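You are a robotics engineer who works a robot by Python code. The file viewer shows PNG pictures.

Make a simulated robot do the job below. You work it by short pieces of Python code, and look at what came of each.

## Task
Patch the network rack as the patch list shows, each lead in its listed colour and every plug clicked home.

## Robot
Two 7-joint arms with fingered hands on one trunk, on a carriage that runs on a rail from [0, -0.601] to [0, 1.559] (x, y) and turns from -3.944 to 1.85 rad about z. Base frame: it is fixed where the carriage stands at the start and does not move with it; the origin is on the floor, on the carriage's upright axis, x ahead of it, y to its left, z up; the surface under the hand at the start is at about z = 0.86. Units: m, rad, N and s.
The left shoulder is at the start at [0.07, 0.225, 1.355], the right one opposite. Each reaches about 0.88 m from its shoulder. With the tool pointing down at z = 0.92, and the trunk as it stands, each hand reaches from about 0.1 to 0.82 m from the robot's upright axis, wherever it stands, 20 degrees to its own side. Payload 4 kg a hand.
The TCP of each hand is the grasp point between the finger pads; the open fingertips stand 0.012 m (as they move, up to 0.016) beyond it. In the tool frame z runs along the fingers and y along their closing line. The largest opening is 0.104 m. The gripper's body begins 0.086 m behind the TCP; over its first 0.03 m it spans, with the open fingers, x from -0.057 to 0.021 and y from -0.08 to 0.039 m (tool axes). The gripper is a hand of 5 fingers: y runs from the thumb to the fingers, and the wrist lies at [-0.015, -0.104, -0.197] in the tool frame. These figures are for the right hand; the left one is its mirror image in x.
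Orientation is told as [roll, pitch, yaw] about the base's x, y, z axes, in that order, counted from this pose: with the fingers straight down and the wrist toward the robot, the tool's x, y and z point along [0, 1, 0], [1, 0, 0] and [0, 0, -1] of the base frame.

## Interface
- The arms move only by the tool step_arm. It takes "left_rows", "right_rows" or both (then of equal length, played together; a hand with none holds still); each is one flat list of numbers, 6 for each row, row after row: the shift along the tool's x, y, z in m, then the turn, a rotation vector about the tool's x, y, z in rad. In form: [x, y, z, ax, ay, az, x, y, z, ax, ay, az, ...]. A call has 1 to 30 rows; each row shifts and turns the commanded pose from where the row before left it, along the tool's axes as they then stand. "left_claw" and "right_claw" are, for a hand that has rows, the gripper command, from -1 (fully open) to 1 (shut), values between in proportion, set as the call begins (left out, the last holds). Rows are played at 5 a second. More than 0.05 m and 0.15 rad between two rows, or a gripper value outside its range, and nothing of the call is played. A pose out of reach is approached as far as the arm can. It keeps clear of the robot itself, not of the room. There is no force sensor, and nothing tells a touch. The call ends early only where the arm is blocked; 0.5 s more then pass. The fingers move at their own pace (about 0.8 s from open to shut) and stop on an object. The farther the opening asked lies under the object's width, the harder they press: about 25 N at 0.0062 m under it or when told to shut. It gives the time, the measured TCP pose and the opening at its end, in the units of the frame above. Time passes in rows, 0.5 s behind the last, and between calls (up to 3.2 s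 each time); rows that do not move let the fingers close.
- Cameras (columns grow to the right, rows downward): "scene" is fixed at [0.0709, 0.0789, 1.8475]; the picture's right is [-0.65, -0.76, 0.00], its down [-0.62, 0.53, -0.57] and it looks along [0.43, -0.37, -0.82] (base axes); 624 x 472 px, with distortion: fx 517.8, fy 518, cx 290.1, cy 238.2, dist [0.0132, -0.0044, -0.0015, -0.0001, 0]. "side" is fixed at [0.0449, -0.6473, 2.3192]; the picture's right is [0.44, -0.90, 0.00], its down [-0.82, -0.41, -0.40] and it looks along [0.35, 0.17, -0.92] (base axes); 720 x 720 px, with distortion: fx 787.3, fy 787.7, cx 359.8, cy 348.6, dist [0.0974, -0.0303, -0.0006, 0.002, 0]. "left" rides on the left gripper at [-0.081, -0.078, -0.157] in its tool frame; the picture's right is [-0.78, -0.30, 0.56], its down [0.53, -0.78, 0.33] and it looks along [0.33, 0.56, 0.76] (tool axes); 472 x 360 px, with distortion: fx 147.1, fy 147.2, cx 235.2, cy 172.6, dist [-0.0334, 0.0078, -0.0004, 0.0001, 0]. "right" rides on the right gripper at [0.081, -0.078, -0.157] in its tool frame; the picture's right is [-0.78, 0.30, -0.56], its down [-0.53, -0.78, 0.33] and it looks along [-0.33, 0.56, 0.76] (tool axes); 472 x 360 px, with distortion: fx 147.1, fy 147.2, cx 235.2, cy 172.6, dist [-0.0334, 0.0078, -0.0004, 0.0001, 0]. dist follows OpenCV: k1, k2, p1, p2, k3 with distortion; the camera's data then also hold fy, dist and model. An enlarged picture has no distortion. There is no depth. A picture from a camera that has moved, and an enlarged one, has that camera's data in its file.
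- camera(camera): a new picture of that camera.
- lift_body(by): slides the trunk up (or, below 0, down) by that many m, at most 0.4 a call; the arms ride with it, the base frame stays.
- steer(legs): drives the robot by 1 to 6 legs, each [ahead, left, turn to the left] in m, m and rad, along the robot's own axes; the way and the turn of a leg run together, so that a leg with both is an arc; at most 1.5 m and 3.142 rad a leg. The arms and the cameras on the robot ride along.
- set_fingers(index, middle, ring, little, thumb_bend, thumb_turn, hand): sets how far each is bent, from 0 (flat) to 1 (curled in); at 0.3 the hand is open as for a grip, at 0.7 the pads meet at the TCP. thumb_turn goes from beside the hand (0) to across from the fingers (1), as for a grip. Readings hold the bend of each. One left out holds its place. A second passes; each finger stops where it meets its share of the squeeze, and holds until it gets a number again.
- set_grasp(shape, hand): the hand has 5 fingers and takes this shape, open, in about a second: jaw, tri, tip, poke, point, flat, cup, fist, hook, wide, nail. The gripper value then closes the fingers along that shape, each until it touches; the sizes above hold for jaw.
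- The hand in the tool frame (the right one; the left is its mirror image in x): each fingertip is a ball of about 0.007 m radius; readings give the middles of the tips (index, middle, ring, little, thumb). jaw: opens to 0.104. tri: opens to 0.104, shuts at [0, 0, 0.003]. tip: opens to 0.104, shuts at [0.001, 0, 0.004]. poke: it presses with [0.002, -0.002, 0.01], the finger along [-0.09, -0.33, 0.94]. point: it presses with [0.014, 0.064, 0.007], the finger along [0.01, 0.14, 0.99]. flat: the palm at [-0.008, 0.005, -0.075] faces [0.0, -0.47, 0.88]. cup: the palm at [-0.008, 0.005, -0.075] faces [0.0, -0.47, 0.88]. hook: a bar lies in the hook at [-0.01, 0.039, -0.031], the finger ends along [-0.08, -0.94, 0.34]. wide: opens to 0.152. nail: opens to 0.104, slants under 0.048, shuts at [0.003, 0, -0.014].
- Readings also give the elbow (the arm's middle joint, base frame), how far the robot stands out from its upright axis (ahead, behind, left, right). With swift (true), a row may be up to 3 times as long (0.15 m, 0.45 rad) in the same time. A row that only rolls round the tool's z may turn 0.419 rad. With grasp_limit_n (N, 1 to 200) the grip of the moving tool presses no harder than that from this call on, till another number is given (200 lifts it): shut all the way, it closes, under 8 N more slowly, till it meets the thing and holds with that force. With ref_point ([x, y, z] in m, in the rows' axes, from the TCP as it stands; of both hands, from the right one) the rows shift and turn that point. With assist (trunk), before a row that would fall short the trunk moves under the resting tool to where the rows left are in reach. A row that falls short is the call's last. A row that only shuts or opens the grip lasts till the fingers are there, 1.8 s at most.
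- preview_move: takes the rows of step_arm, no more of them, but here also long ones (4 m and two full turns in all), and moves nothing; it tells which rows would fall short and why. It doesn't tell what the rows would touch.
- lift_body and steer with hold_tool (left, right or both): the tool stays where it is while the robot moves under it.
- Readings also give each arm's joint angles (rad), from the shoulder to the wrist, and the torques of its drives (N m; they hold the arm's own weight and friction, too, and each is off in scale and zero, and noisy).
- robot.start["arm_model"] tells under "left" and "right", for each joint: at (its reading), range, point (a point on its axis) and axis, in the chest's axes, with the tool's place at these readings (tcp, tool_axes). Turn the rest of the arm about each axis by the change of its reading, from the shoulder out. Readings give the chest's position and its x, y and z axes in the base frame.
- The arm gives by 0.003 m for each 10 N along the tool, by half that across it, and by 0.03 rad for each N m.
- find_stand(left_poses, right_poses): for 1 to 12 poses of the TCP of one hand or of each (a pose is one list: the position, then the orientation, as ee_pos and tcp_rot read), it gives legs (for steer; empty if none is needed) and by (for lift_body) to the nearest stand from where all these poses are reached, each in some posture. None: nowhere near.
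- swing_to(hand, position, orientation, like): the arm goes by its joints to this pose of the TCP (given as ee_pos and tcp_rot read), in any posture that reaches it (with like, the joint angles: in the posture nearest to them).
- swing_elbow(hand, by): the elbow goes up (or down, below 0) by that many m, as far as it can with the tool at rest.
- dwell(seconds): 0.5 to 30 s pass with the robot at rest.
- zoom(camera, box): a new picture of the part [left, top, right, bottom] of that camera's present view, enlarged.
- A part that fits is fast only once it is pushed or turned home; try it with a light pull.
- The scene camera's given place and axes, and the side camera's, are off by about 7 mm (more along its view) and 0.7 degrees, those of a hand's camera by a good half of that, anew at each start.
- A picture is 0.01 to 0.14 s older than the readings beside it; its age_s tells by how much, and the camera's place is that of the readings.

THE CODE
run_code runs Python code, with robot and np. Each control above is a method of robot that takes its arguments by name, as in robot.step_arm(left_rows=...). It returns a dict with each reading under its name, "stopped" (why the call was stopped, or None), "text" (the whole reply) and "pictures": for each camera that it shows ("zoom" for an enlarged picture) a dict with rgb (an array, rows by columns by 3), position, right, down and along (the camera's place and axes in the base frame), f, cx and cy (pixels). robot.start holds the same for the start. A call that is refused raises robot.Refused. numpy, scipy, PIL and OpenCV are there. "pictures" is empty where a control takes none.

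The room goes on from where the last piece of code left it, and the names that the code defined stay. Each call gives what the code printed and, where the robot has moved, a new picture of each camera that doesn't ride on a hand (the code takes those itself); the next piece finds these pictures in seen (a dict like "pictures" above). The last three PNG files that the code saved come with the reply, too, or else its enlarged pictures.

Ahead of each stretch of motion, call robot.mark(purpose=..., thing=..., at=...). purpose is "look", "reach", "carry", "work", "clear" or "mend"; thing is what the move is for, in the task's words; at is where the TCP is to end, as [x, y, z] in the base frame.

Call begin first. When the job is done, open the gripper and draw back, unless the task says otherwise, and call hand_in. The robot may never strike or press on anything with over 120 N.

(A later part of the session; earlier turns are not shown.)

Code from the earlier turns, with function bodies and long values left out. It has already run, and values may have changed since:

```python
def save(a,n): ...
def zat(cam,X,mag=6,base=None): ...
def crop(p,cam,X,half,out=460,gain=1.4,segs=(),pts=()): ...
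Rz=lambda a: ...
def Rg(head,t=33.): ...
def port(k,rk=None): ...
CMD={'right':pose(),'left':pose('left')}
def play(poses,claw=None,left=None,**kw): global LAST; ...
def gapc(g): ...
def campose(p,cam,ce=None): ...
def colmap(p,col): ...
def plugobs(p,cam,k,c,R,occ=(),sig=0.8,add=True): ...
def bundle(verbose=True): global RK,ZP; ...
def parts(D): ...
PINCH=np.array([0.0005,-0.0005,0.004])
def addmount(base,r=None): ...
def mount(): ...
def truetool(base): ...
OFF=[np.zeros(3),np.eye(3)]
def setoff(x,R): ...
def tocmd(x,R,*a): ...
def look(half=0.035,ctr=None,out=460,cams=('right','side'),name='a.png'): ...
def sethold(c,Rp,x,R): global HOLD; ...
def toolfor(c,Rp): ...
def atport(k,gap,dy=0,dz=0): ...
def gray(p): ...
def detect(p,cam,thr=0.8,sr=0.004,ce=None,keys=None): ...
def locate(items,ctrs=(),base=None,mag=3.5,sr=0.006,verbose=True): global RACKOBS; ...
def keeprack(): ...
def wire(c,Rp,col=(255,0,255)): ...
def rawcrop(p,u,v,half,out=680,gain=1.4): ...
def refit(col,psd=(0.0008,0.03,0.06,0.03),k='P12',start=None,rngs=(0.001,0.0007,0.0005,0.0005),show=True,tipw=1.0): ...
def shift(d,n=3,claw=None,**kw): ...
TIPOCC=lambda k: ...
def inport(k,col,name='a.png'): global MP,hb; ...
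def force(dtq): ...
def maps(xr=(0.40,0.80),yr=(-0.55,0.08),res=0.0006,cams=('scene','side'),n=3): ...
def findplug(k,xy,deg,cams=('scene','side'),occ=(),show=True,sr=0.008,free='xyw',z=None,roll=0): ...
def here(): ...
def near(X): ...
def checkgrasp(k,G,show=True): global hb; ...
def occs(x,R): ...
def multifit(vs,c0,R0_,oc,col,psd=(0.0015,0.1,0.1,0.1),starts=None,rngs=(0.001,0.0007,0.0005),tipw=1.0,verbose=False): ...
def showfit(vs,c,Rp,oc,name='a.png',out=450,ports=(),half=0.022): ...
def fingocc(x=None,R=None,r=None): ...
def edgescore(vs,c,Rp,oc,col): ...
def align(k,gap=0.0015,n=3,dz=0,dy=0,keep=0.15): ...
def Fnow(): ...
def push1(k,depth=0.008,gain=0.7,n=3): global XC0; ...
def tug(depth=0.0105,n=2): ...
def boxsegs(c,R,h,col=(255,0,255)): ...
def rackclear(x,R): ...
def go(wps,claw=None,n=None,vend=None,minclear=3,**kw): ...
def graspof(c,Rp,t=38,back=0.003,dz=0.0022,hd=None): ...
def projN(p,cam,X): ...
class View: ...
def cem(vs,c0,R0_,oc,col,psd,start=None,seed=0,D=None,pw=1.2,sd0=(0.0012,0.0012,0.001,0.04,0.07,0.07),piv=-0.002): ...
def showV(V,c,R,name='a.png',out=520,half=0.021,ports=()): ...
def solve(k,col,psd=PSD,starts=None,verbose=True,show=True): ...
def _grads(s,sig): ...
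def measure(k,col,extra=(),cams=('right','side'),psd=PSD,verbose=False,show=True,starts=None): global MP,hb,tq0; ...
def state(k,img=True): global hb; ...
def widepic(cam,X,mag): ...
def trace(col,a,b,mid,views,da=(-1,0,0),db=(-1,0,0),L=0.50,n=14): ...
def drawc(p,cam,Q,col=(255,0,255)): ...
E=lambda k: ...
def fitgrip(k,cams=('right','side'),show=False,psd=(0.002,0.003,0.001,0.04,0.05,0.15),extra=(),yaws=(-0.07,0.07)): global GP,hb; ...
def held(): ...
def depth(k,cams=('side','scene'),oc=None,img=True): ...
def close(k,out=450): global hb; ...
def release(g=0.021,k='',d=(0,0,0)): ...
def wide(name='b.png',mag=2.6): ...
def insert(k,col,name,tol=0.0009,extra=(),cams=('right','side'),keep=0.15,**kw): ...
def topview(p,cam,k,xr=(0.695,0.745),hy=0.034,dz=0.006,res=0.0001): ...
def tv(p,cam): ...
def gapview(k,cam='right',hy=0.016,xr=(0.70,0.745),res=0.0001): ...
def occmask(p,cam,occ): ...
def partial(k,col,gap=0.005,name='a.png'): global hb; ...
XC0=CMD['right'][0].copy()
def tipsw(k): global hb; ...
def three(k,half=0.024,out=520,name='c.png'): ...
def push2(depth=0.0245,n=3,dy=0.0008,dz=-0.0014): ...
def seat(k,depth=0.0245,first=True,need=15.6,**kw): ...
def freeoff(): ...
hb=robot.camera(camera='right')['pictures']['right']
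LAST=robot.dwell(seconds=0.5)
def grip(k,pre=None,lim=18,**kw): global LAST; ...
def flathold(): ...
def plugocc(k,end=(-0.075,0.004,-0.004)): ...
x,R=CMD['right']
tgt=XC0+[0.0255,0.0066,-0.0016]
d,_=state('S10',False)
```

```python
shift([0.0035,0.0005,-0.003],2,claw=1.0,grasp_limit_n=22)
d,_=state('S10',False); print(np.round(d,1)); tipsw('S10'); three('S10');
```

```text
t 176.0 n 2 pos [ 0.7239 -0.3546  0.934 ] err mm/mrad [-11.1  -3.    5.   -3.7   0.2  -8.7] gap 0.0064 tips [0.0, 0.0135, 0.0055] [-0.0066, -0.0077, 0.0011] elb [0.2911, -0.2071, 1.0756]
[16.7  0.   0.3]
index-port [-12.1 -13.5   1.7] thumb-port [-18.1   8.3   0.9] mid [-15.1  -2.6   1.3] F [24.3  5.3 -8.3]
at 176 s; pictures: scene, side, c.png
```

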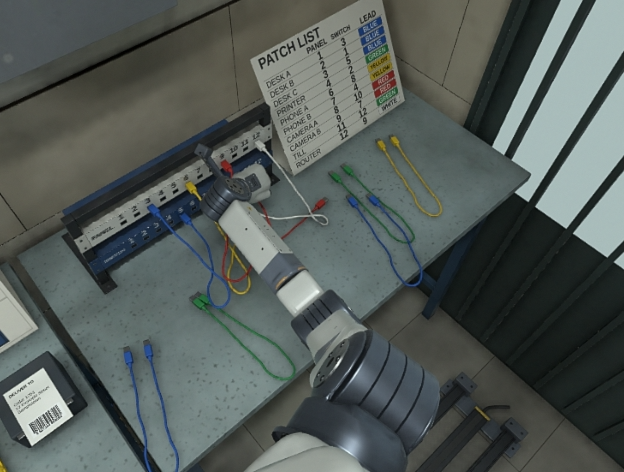

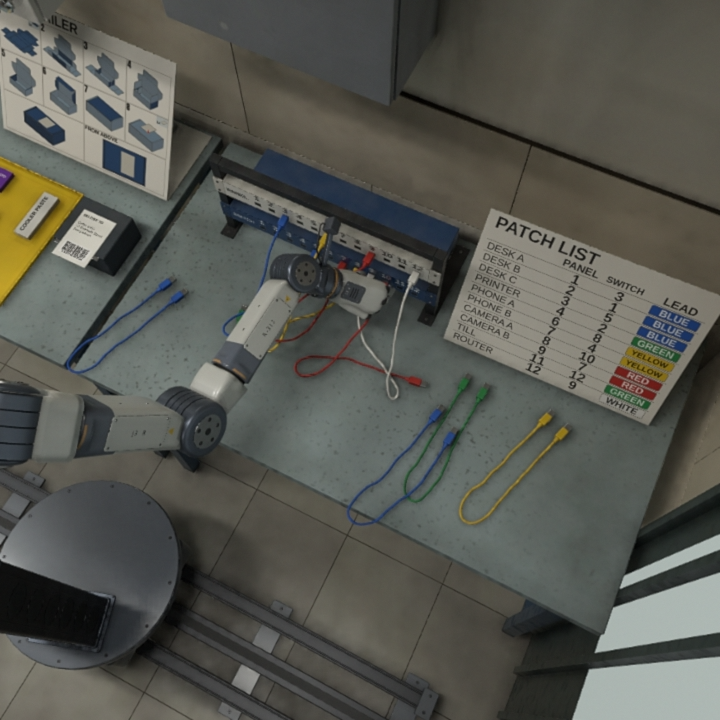

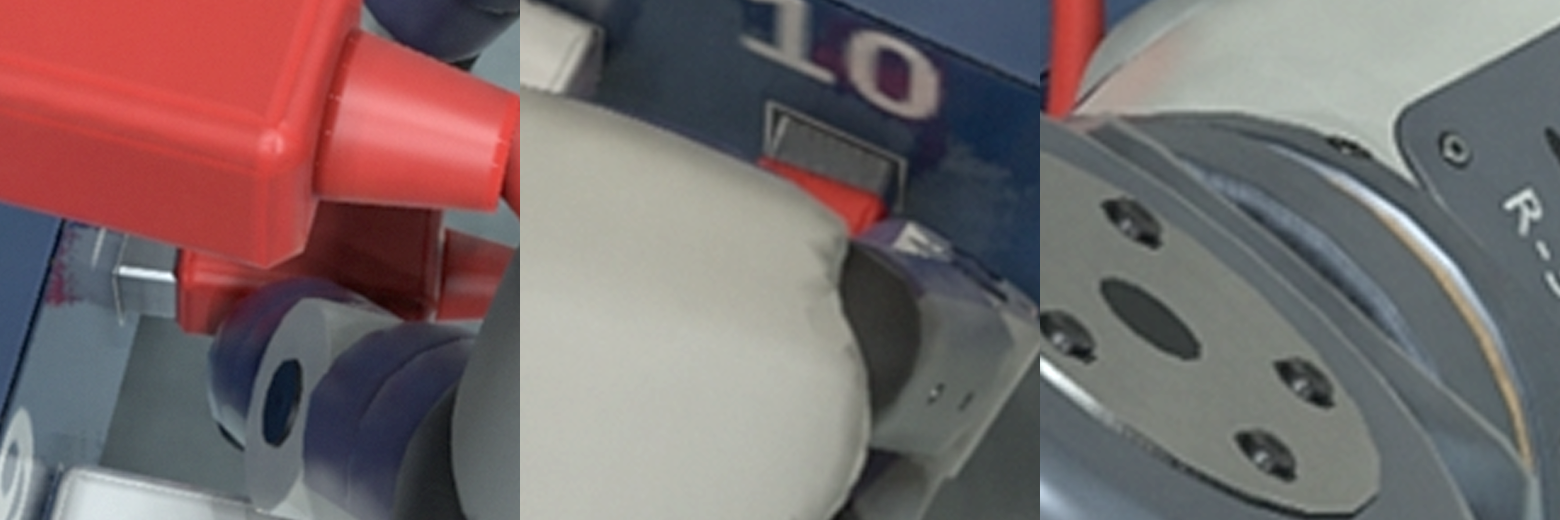

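```python
shift([0.002,0.006,0.0005],2)
d,_=state('S10',False); print(np.round(d,1)); tipsw('S10'); three('S10');
```

```text
t 177.2 n 2 pos [ 0.7267 -0.3519  0.9344] err mm/mrad [-10.3  -6.3   4.9  -4.6   1.3 -14.7] gap 0.0067 tips [0.0003, 0.0148, 0.0049] [-0.0088, -0.0058, 0.0001] elb [0.2921, -0.2072, 1.0758]
[18.6  2.7  0.4]
index-port [-10.6 -11.9   2.6] thumb-port [-18.8   9.5   0.6] mid [-14.7  -1.2   1.6] F [24.2 12.5 -7.1]
at 177 s; pictures: scene, side, c.png
```

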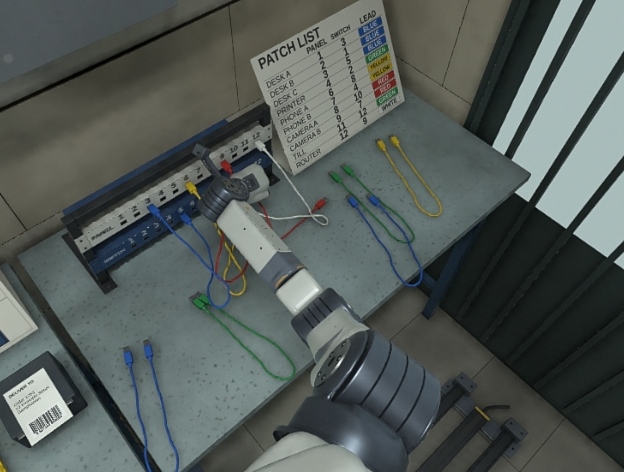

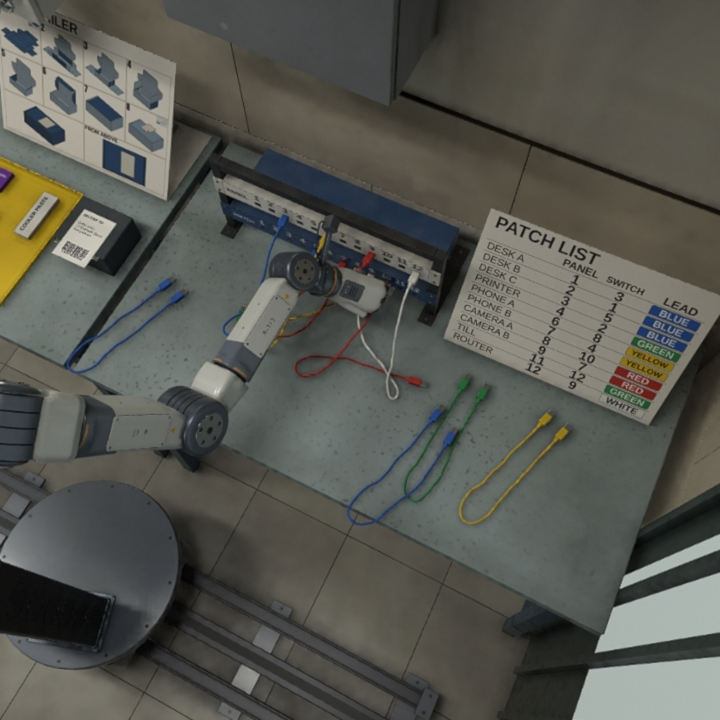

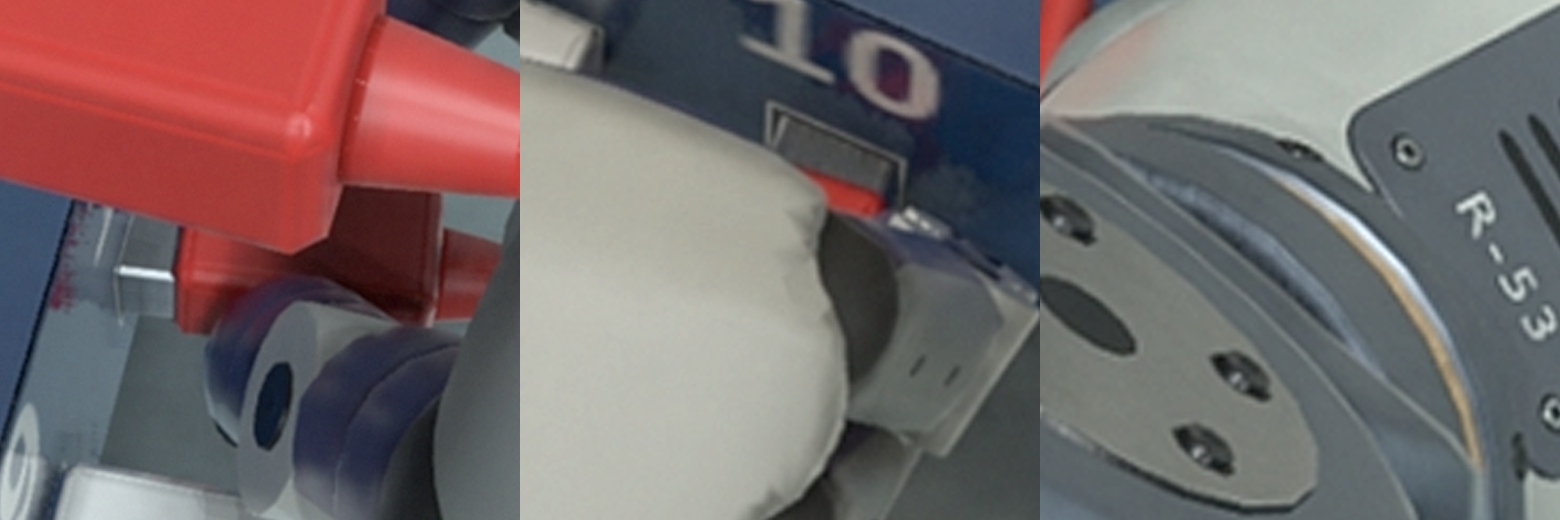

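```python
wide()
x,R=truetool(hb); print('P9 boot end in tool',R.T@(port('P9')+[-0.037,0,0]-x))
X=port('P9')+[-0.045,0,-0.005]; p=zat('right',X,2,hb); p['_pe']=hb['_pe']; ims=[]
for a,cam in[(p,'right'),(zat('side',X),'side'),(zat('scene',X),'scene')]:
    Rc,t=campose(a,cam); ims.append(crop(a,cam,X,0.04*a['f']/((X-t)@Rc[:,2]),520))
save(np.hstack(ims),'c.png')
```

```text
P9 boot end in tool [ 0.0251 -0.0236 -0.0804]
at 177 s; pictures: b.png, c.png
```

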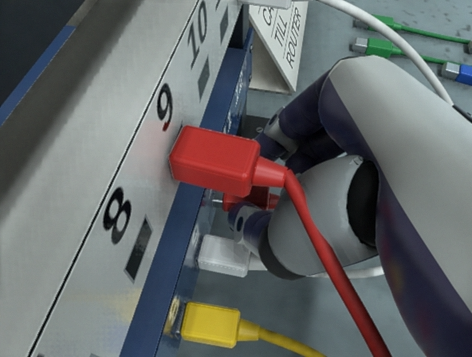

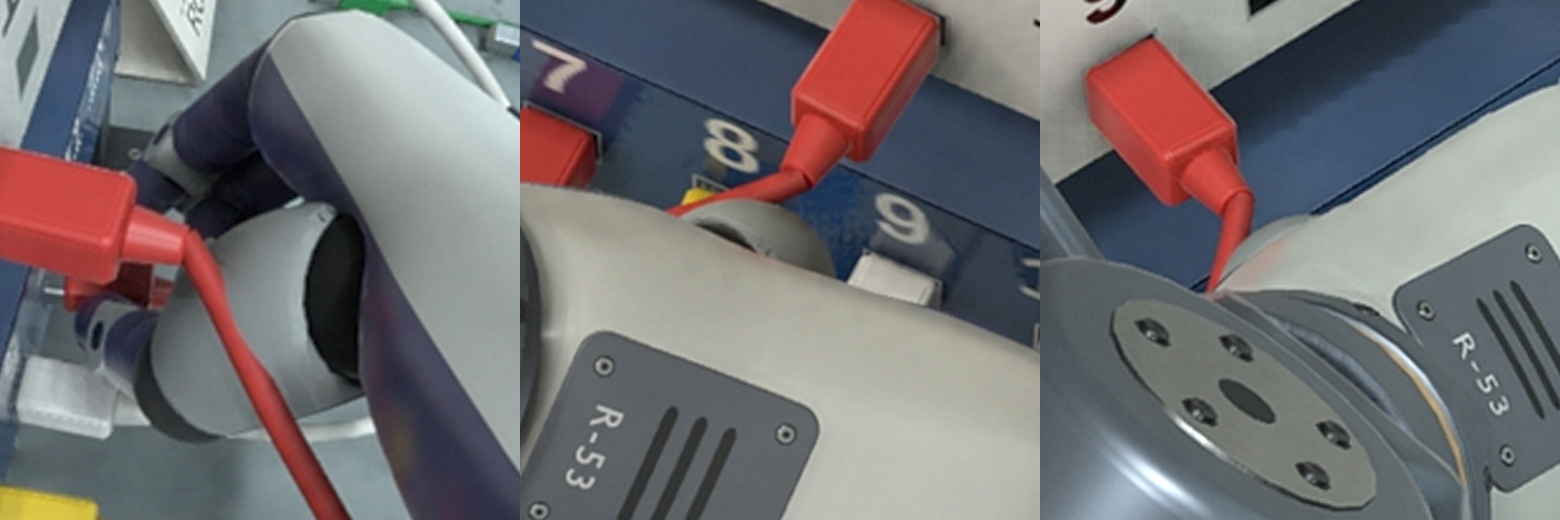

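```python
R2=Rg(0,54); gp=port('S10')+[-0.012-0.004-0.0055,0,0.0003]; G2=gp-R2@PINCH; print(G2)
robot.mark(purpose='mend',thing='red plug in switch port 10',at=G2.tolist())
x,R=CMD['right']; tgt=XC0+[0.0125,0.003,-0.0006]
play([(x+(tgt-x)*s,Rz(0.04*s)@R) for s in (0.5,1.0)])
play([CMD['right']],claw=gapc(0.018))
freeoff(); OFF[0]=np.array([0.001,0.002,0.0005])
go([(G2,R2)],n=3,minclear=0)
tipsw('S10'); three('S10'); wide()
```

```text
[ 0.7139 -0.3549  0.9308]
t 178.1 n 2 pos [ 0.7218 -0.3541  0.9345] err mm/mrad [3.3 1.6 1.5 3.4 0.7 1.3] gap 0.0064 tips [0.0001, 0.0142, 0.0052] [-0.0042, -0.0079, 0.0014] elb [0.2749, -0.2213, 1.0752]
t 179.2 n 1 pos [ 0.718  -0.3562  0.9341] err mm/mrad [-0.5 -0.5  1.1  4.4  0.7  1.3] gap 0.0205 tips [-0.0001, 0.0171, 0.0038] [0.0015, -0.0152, 0.0021] elb [0.2757, -0.2183, 1.0749]
Traceback (most recent call last):
  File "code114", line 7, in <module>
    go([(G2,R2)],n=3,minclear=0)
    ~~^^^^^^^^^^^^^^^^^^^^^^^^^^
  File "code46", line 8, in go
    return play(ps,claw,**kw)
  File "code17", line 22, in play
    LAST=robot.step_arm(**a); CMD['right']=poses[i:i+30][-1]
Refused: row 2 steps farther than a row can; nothing moved
at 179 s; pictures: scene, side
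```

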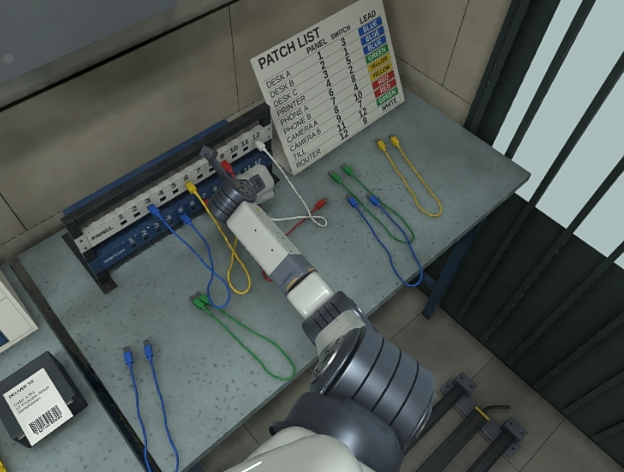

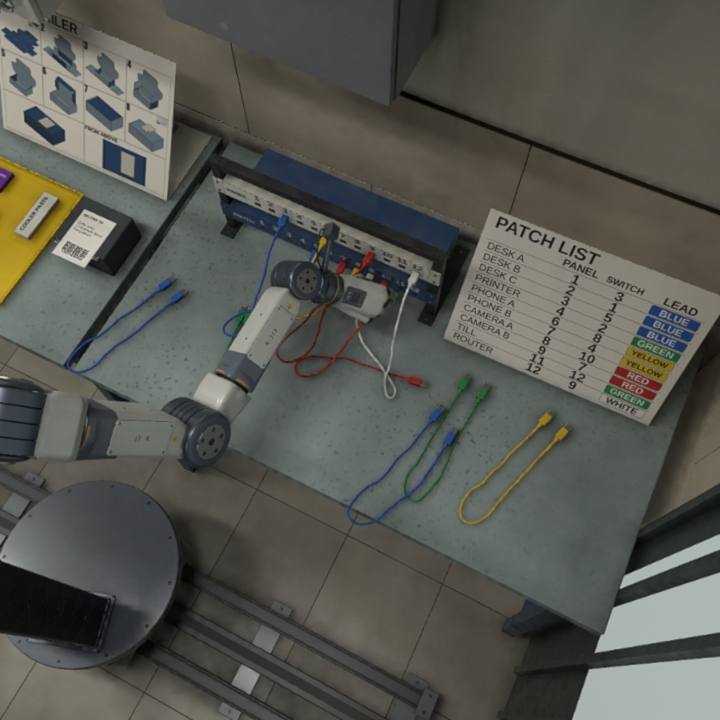

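```python
OFF[0]=np.array([0.001,0.0008,0.0005])
go([(G2,R2)],n=4,minclear=0)
tipsw('S10'); three('S10'); wide()
```

```text
t 181.0 n 4 pos [ 0.7121 -0.3551  0.9323] err mm/mrad [-0.8  0.6  2.   7.   3.4 -1.2] gap 0.0177 tips [0.0002, 0.0163, 0.0041] [-0.0025, -0.0175, 0.003] elb [0.2232, -0.2148, 1.0494]
index-port [-23.  -16.8  -0.1] thumb-port [-25.3  17.   -1.4] mid [-24.2   0.1  -0.7] F [-1.2  4.9 -0.4]
at 181 s; pictures: scene, side, c.png, b.png
```

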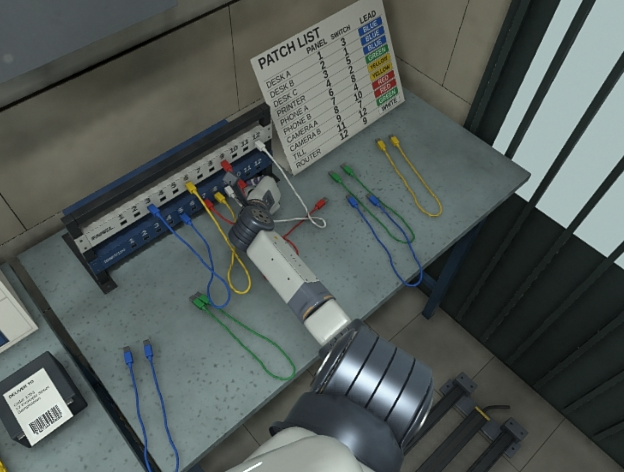

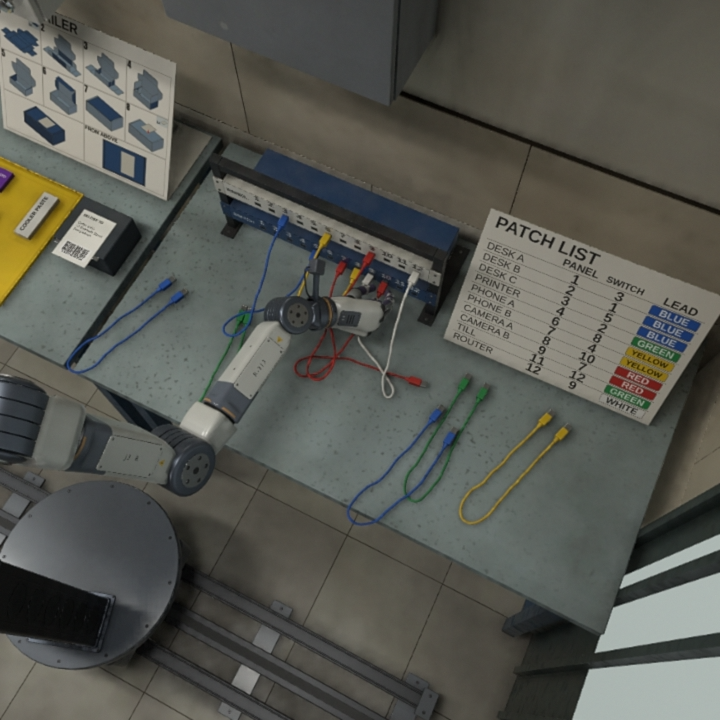

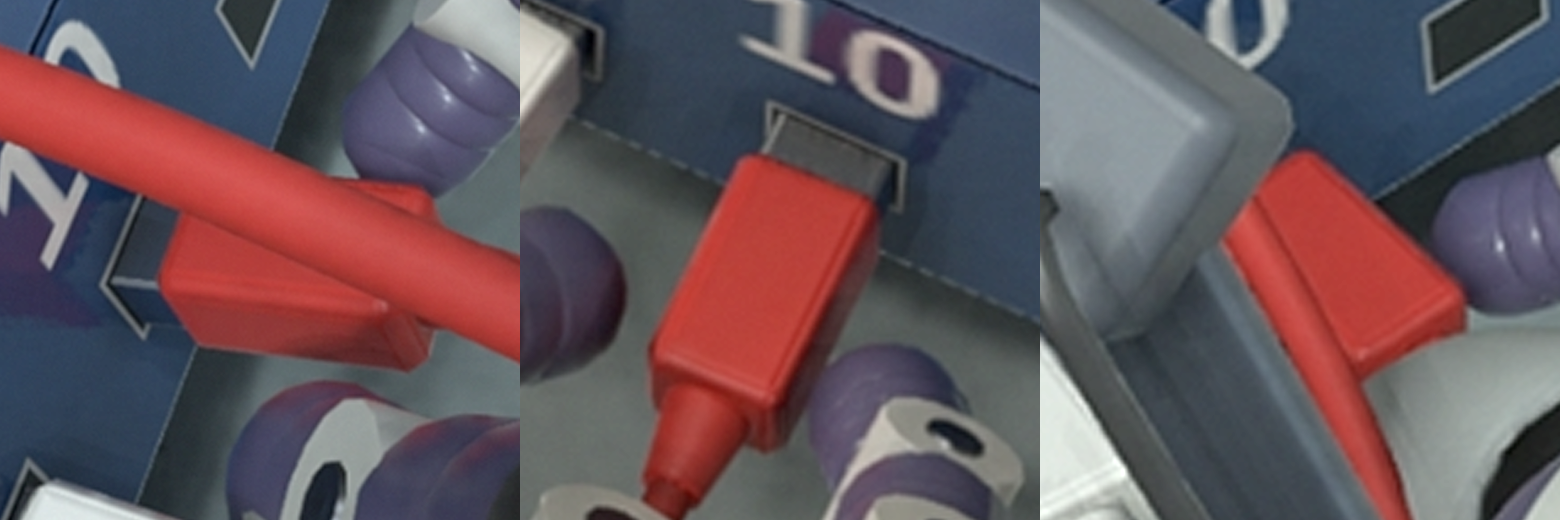

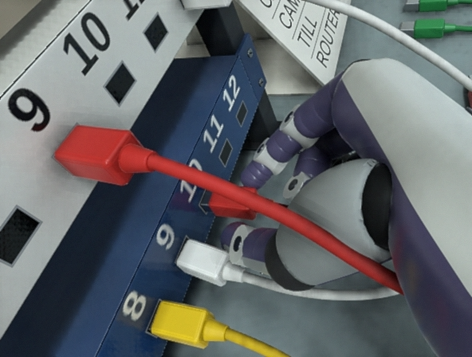

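```python
shift([0.0045,-0.0008,0.0003],1)
play([CMD['right']],claw=1.0,grasp_limit_n=20)
T=LAST['right_fingertips']
if T[0][1]-T[4][1]>0.0248: LAST=robot.dwell(seconds=0.5)
tq0=np.array(LAST['right_joint torques']); XC0=CMD['right'][0].copy(); tipsw('S10')
push2(0.0135,3,dy=0.002,dz=-0.003)
tipsw('S10'); three('S10');
```

```text
t 181.9 n 1 pos [ 0.7146 -0.3554  0.9313] err mm/mrad [-2.8  1.1  0.7  4.   6.5  1.8] gap 0.0191 tips [0.0002, 0.0163, 0.0041] [-0.0031, -0.0184, 0.0029] elb [0.2302, -0.2144, 1.0511]
t 183.2 n 1 pos [ 0.7173 -0.3547  0.9316] err mm/mrad [-0.1  1.8  1.   2.   4.5 -0.2] gap 0.0071 tips [0.0017, 0.0125, 0.0038] [-0.001, -0.0113, 0.0027] elb [0.231, -0.215, 1.0527]
index-port [-16.7 -12.5   0.9] thumb-port [-19.1  11.3  -0.6] mid [-17.9  -0.6   0.1] F [0. 0. 0.]
t 184.2 n 3 pos [ 0.721  -0.3535  0.9309] err mm/mrad [-9.9  1.   3.3  1.1  6.5 -7.2] gap 0.0073 tips [0.0017, 0.0125, 0.0038] [-0.0015, -0.0101, 0.0024] elb [0.2393, -0.217, 1.0553]
F [22.7 -1.8 -5.8]
index-port [-13.4 -13.1   1.1] thumb-port [-16.2   9.5  -0.6] mid [-14.8  -1.8   0.2] F [22.7 -1.8 -5.8]
at 184 s; pictures: scene, side, c.png
```

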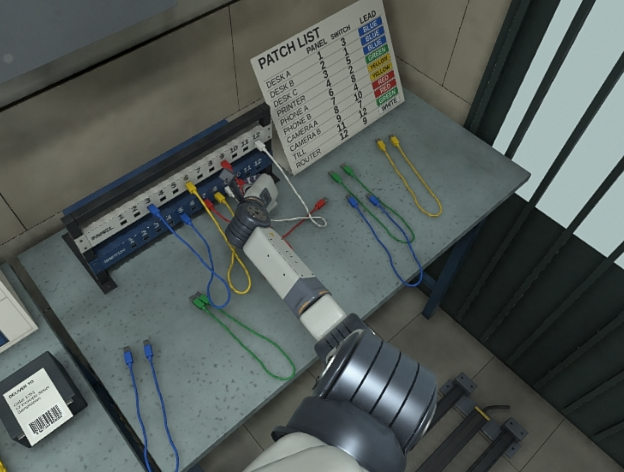

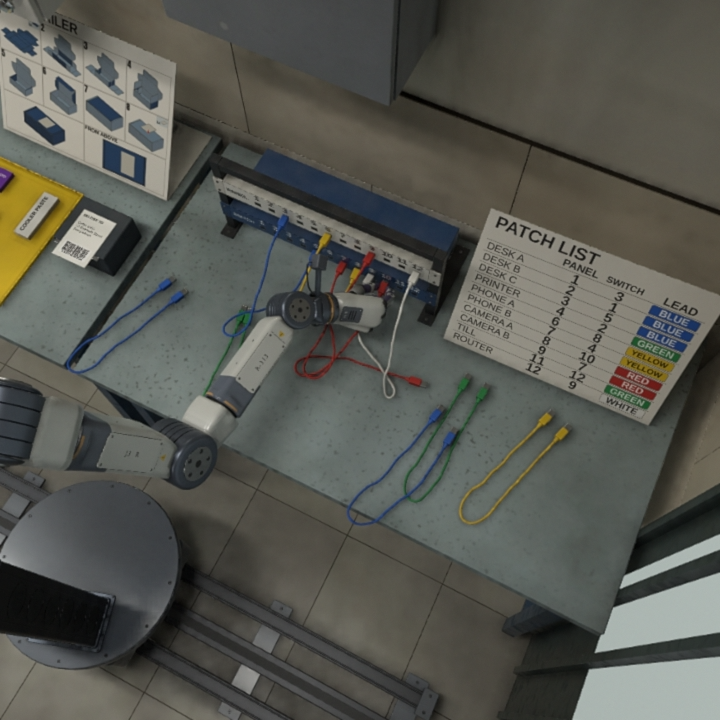

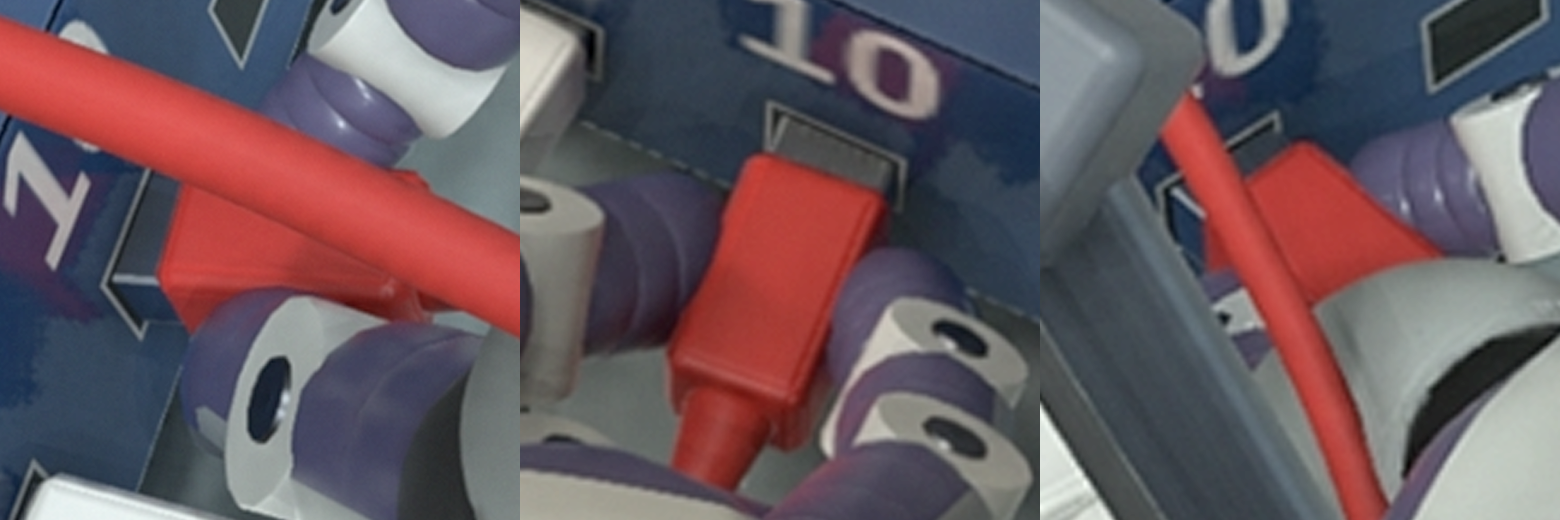

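```python
shift([0.001,0.004,-0.0003],2,claw=1.0,grasp_limit_n=24)
tipsw('S10'); three('S10');
```

```text
t 184.8 n 2 pos [ 0.7214 -0.3542  0.931 ] err mm/mrad [-10.5  -3.7   3.7   0.1   7.5  -7.2] gap 0.0069 tips [0.0002, 0.0129, 0.0038] [-0.0024, -0.0094, 0.0017] elb [0.241, -0.2143, 1.056]
index-port [-14.2 -12.7  -0.4] thumb-port [-17.2   9.6  -1.3] mid [-15.7  -1.5  -0.8] F [25.2  3.5 -8. ]
at 185 s; pictures: scene, side, c.png
```

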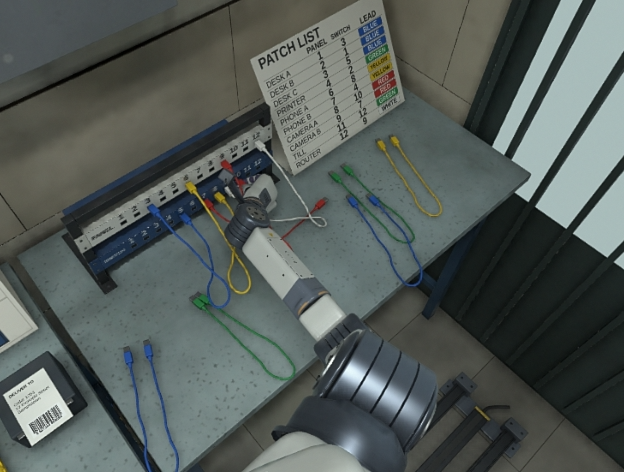

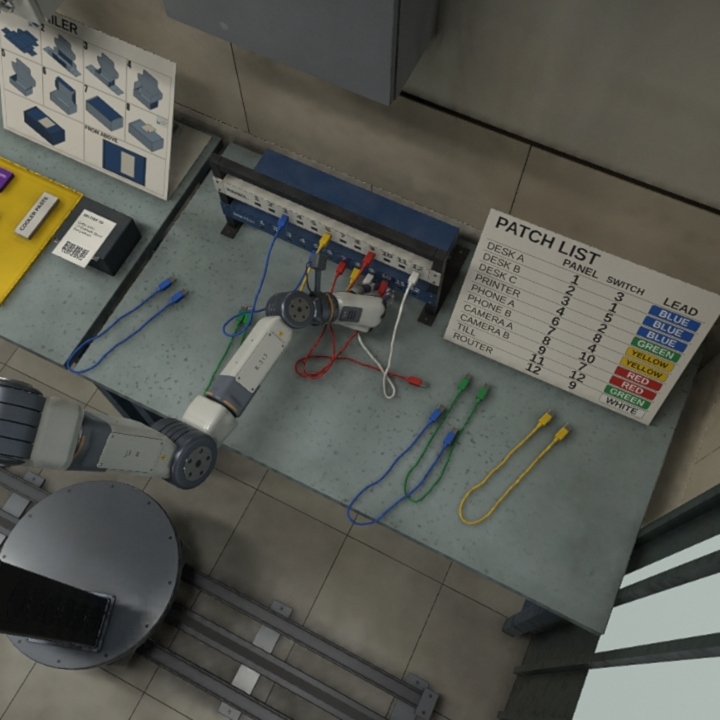

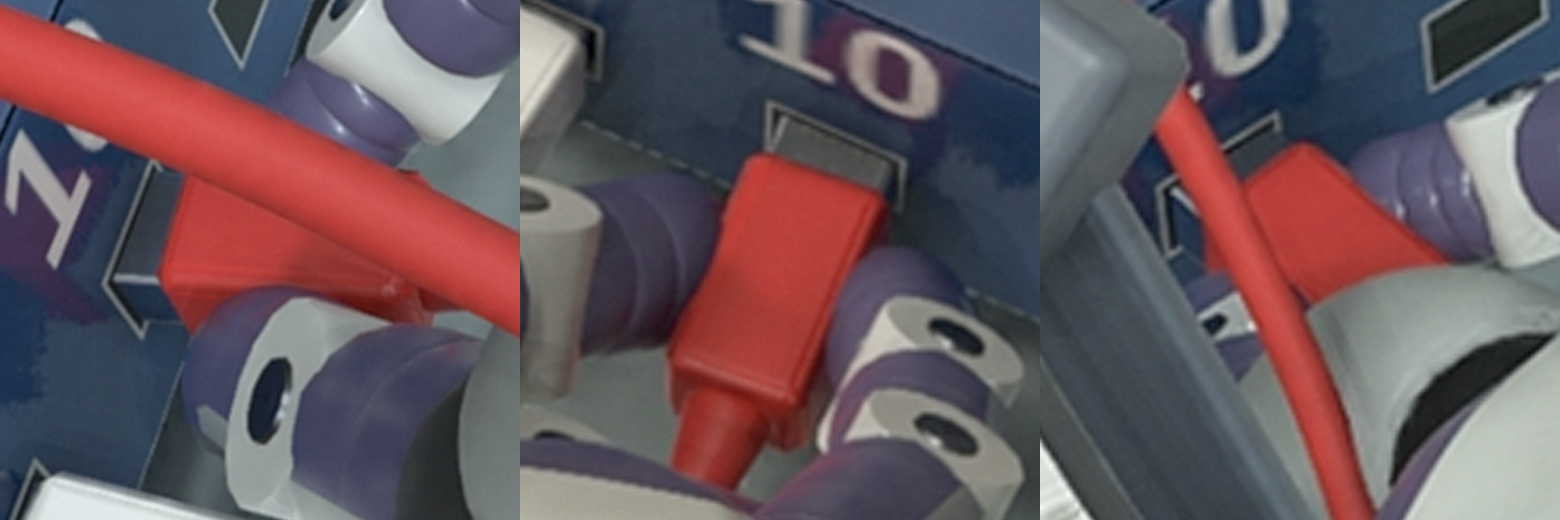

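```python
X=port('S10')+[-0.028,0.02,0.004]; p=zat('right',X,5,hb); p['_pe']=hb['_pe']; ims=[]
for a,cam in[(p,'right'),(zat('side',X),'side'),(zat('scene',X),'scene')]:
    Rc,t=campose(a,cam); ims.append(crop(a,cam,X,0.035*a['f']/((X-t)@Rc[:,2]),620))
save(np.hstack(ims),'c.png'); print(LAST['right_fingertips'],LAST['right_bend'],LAST['right_joint torques'],tq0)
```

```text
[[0.0002, 0.0129, 0.0038], [-0.0075, -0.0023, -0.0583], [-0.0251, -0.0028, -0.0651], [-0.0372, -0.0059, -0.07], [-0.0024, -0.0094, 0.0017]] [0.64, 1.0, 1.0, 1.0, 0.68, 1.0] [15.57, 9.8, -1.31, 9.54, 0.44, 4.06, -0.01] [ 9.16 12.78  3.37  8.52 -0.74  0.71  0.07]
at 185 s; pictures: c.png
```

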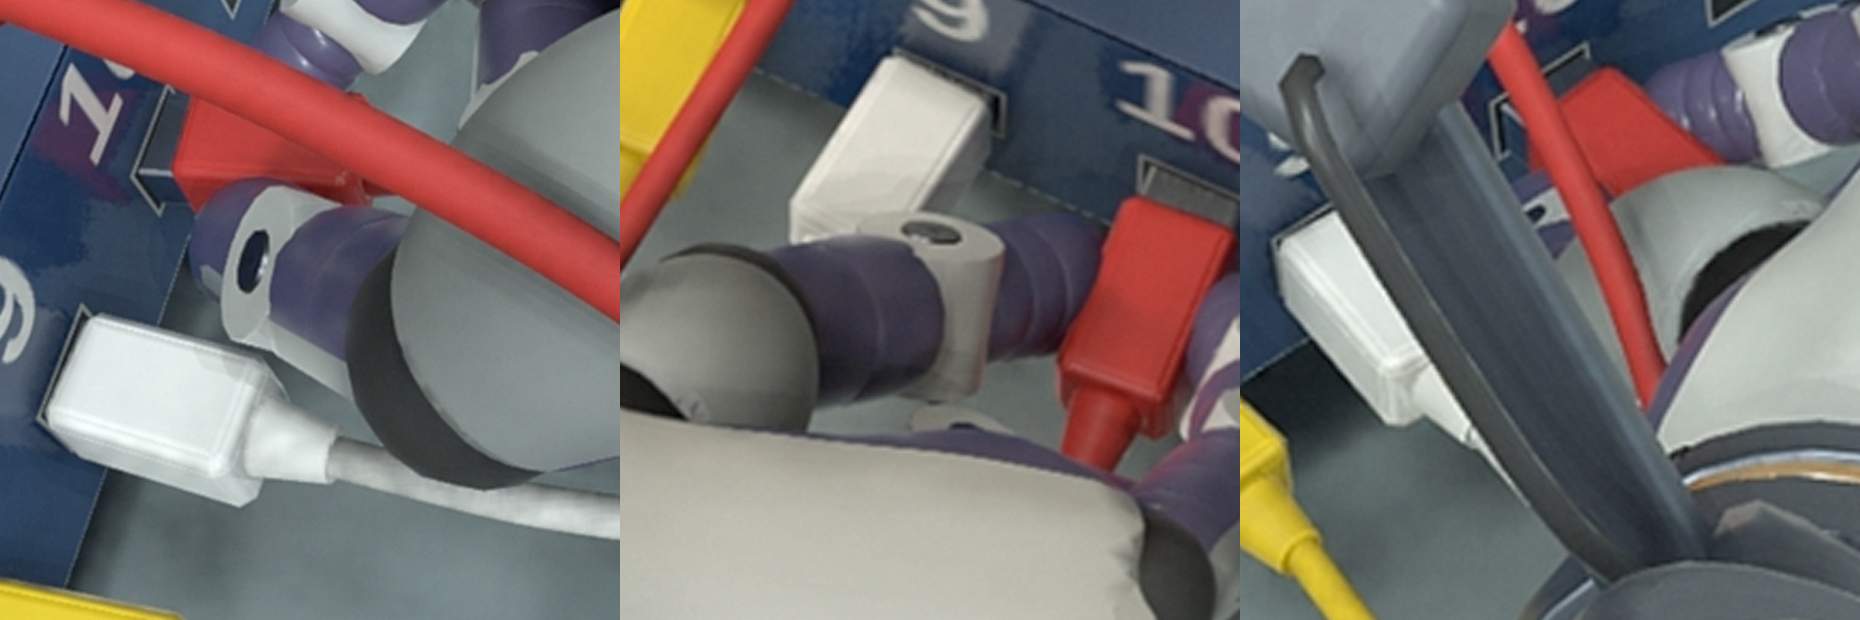

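```python
R2=Rg(0.03,52); gp=port('S10')+[-0.0355,-0.0012,-0.0003]; G2=gp-R2@PINCH; print(G2)
robot.mark(purpose='mend',thing='red plug in switch port 10',at=G2.tolist())
x,R=CMD['right']; tgt=XC0+[0.0015,-0.0015,0]
play([(x+(tgt-x)*s,R) for s in (0.7,1.0,1.0)],claw=gapc(0.018))
T=LAST['right_fingertips']
if T[0][1]-T[4][1]<0.029: LAST=robot.dwell(seconds=0.5)
OFF[0]=np.array([0.001,0.0008,0.0005])
go([(G2,R2)],n=3,minclear=0)
tipsw('S10'); three('S10',half=0.032);
```

```text
[ 0.7    -0.3562  0.9303]
t 185.9 n 3 pos [ 0.7196 -0.3559  0.9312] err mm/mrad [0.7 2.1 0.6 4.  4.5 2.8] gap 0.0193 tips [0.0014, 0.0174, 0.0037] [0.0007, -0.017, 0.003] elb [0.231, -0.2189, 1.0547]
t 187.0 n 3 pos [ 0.7002 -0.3543  0.9298] err mm/mrad [ 1.2  2.7 -0.  -2.  -1.5  4.8] gap 0.0176 tips [0.001, 0.0164, 0.004] [0.0, -0.0179, 0.0031] elb [0.2142, -0.2288, 1.0539]
index-port [-34.3 -16.8  -0.8] thumb-port [-36.7  17.5  -1.1] mid [-35.5   0.3  -1. ] F [ 1.  -2.3 -1. ]
at 187 s; pictures: scene, side, c.png
```

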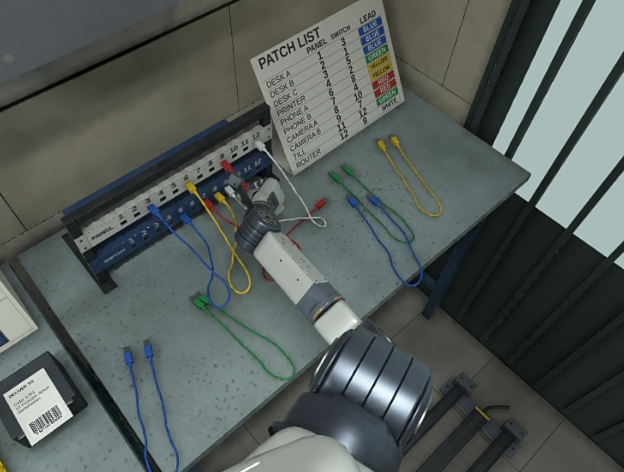

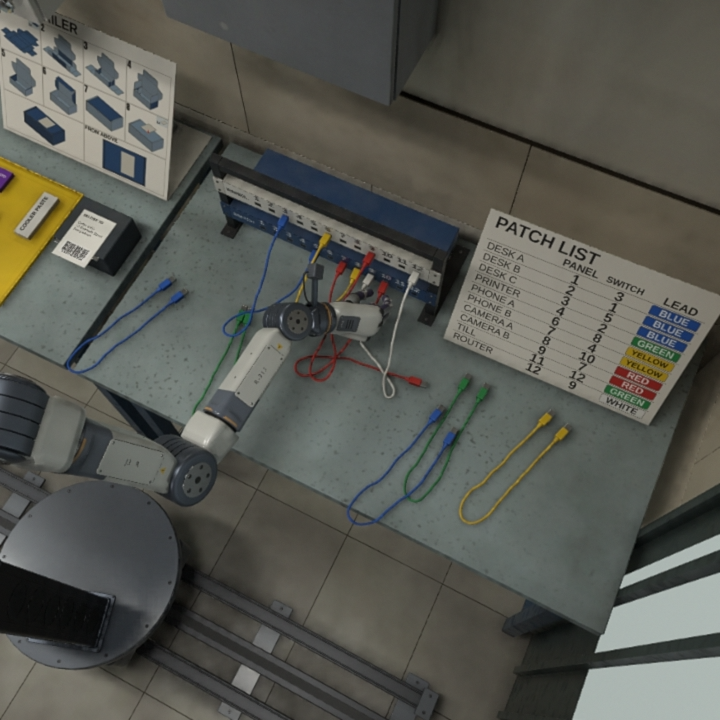

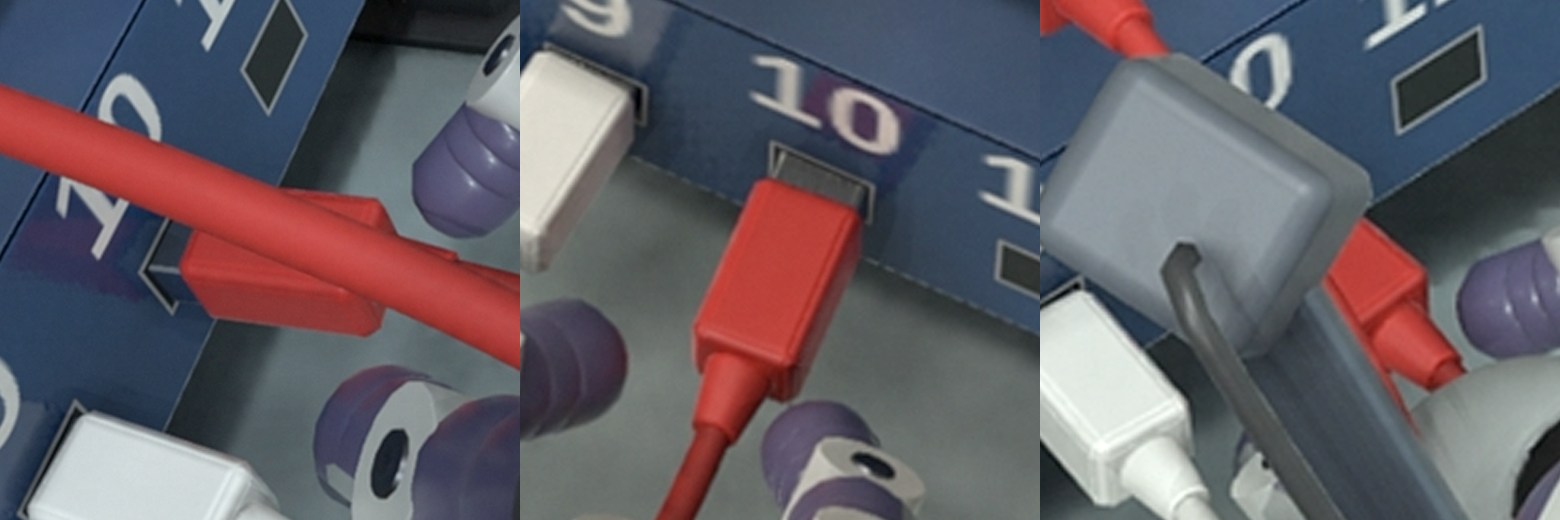

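```python
play([CMD['right']],claw=1.0,grasp_limit_n=16)
T=LAST['right_fingertips']
if T[0][1]-T[4][1]>0.022: LAST=robot.dwell(seconds=0.5)
tq0=np.array(LAST['right_joint torques']); XC0=CMD['right'][0].copy(); tipsw('S10'); three('S10',half=0.032);
```

```text
t 188.8 n 1 pos [ 0.6998 -0.3564  0.9307] err mm/mrad [ 0.8  0.6  0.9 -2.  -1.5  2.8] gap 0.0005 tips [0.0019, 0.009, 0.0043] [-0.0001, -0.0073, 0.0031] elb [0.2137, -0.2299, 1.0512]
index-port [-34.4 -10.5   0.3] thumb-port [-37.1   5.7  -0.6] mid [-35.7  -2.4  -0.1] F [0. 0. 0.]
at 189 s; pictures: scene, side, c.png
```

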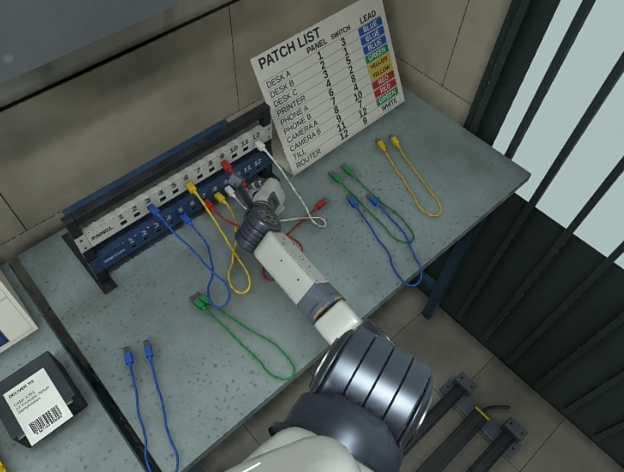

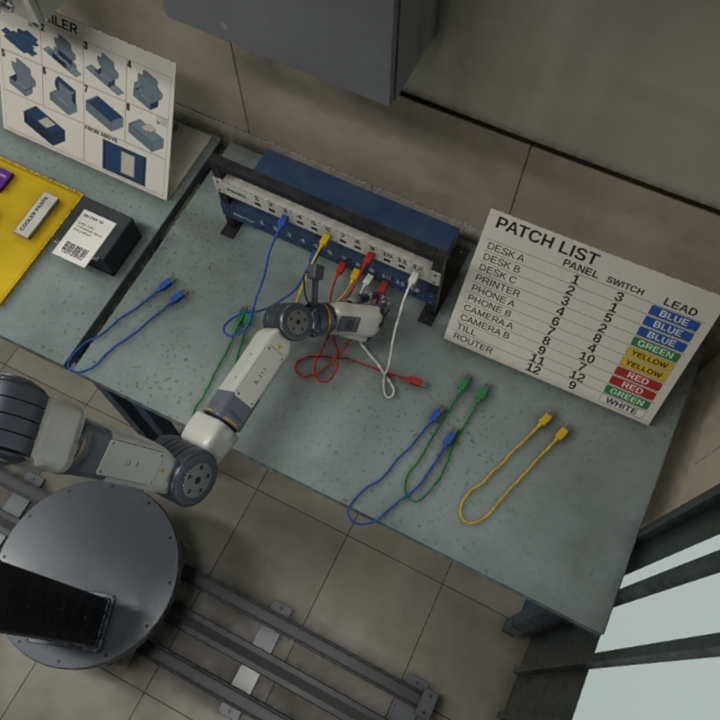

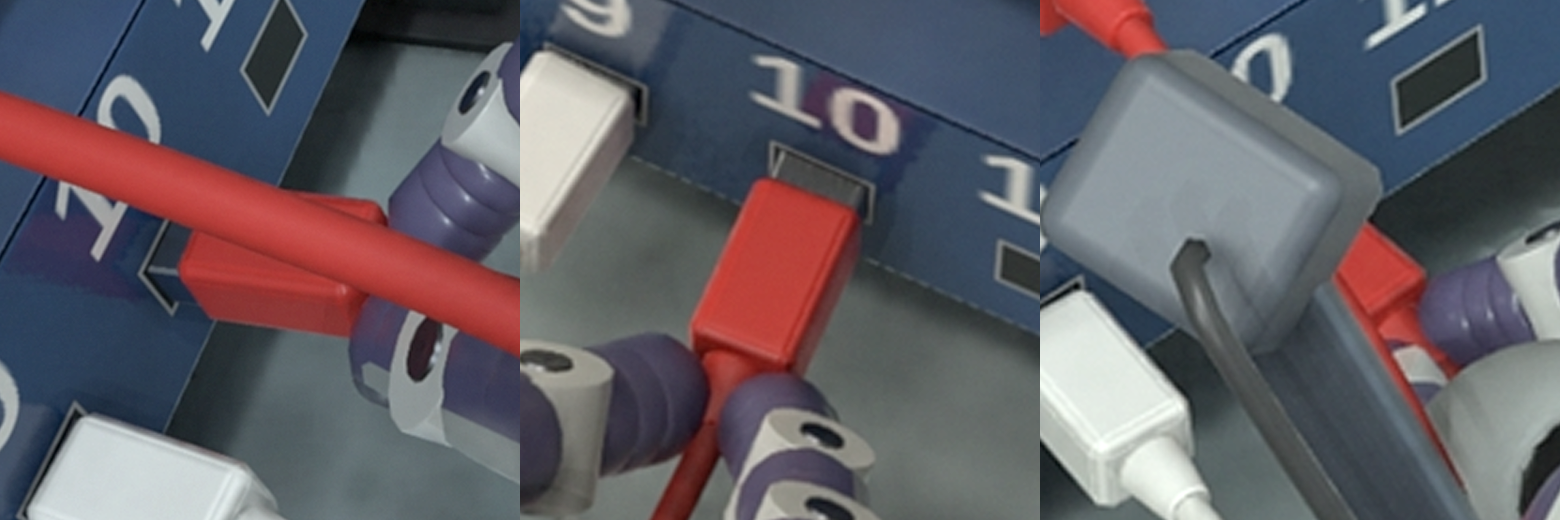

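```python
robot.mark(purpose='work',thing='press red plug home in switch port 10',at=(here()[0]+[0.006,0.003,0]).tolist())
x,R=CMD['right']
play([(XC0+np.array(d),R) for d in [(0.001,0.004,0),(0.005,0.0052,-0.0006),(0.010,0.0056,-0.0016),(0.0145,0.006,-0.0025)]])
tipsw('S10'); three('S10',half=0.032);
```

```text
t 190.1 n 4 pos [ 0.7055 -0.3515  0.9308] err mm/mrad [-8.  -0.5  3.5 -4.1  2.4 -4.2] gap 0.001 tips [0.0021, 0.0099, 0.0037] [-0.0012, -0.0052, 0.004] elb [0.223, -0.2242, 1.0527]
index-port [-28.8  -7.9  -0.5] thumb-port [-30.9   7.2  -3.3] mid [-29.8  -0.3  -1.9] F [20.3  4.5 -3.3]
at 190 s; pictures: scene, side, c.png
```

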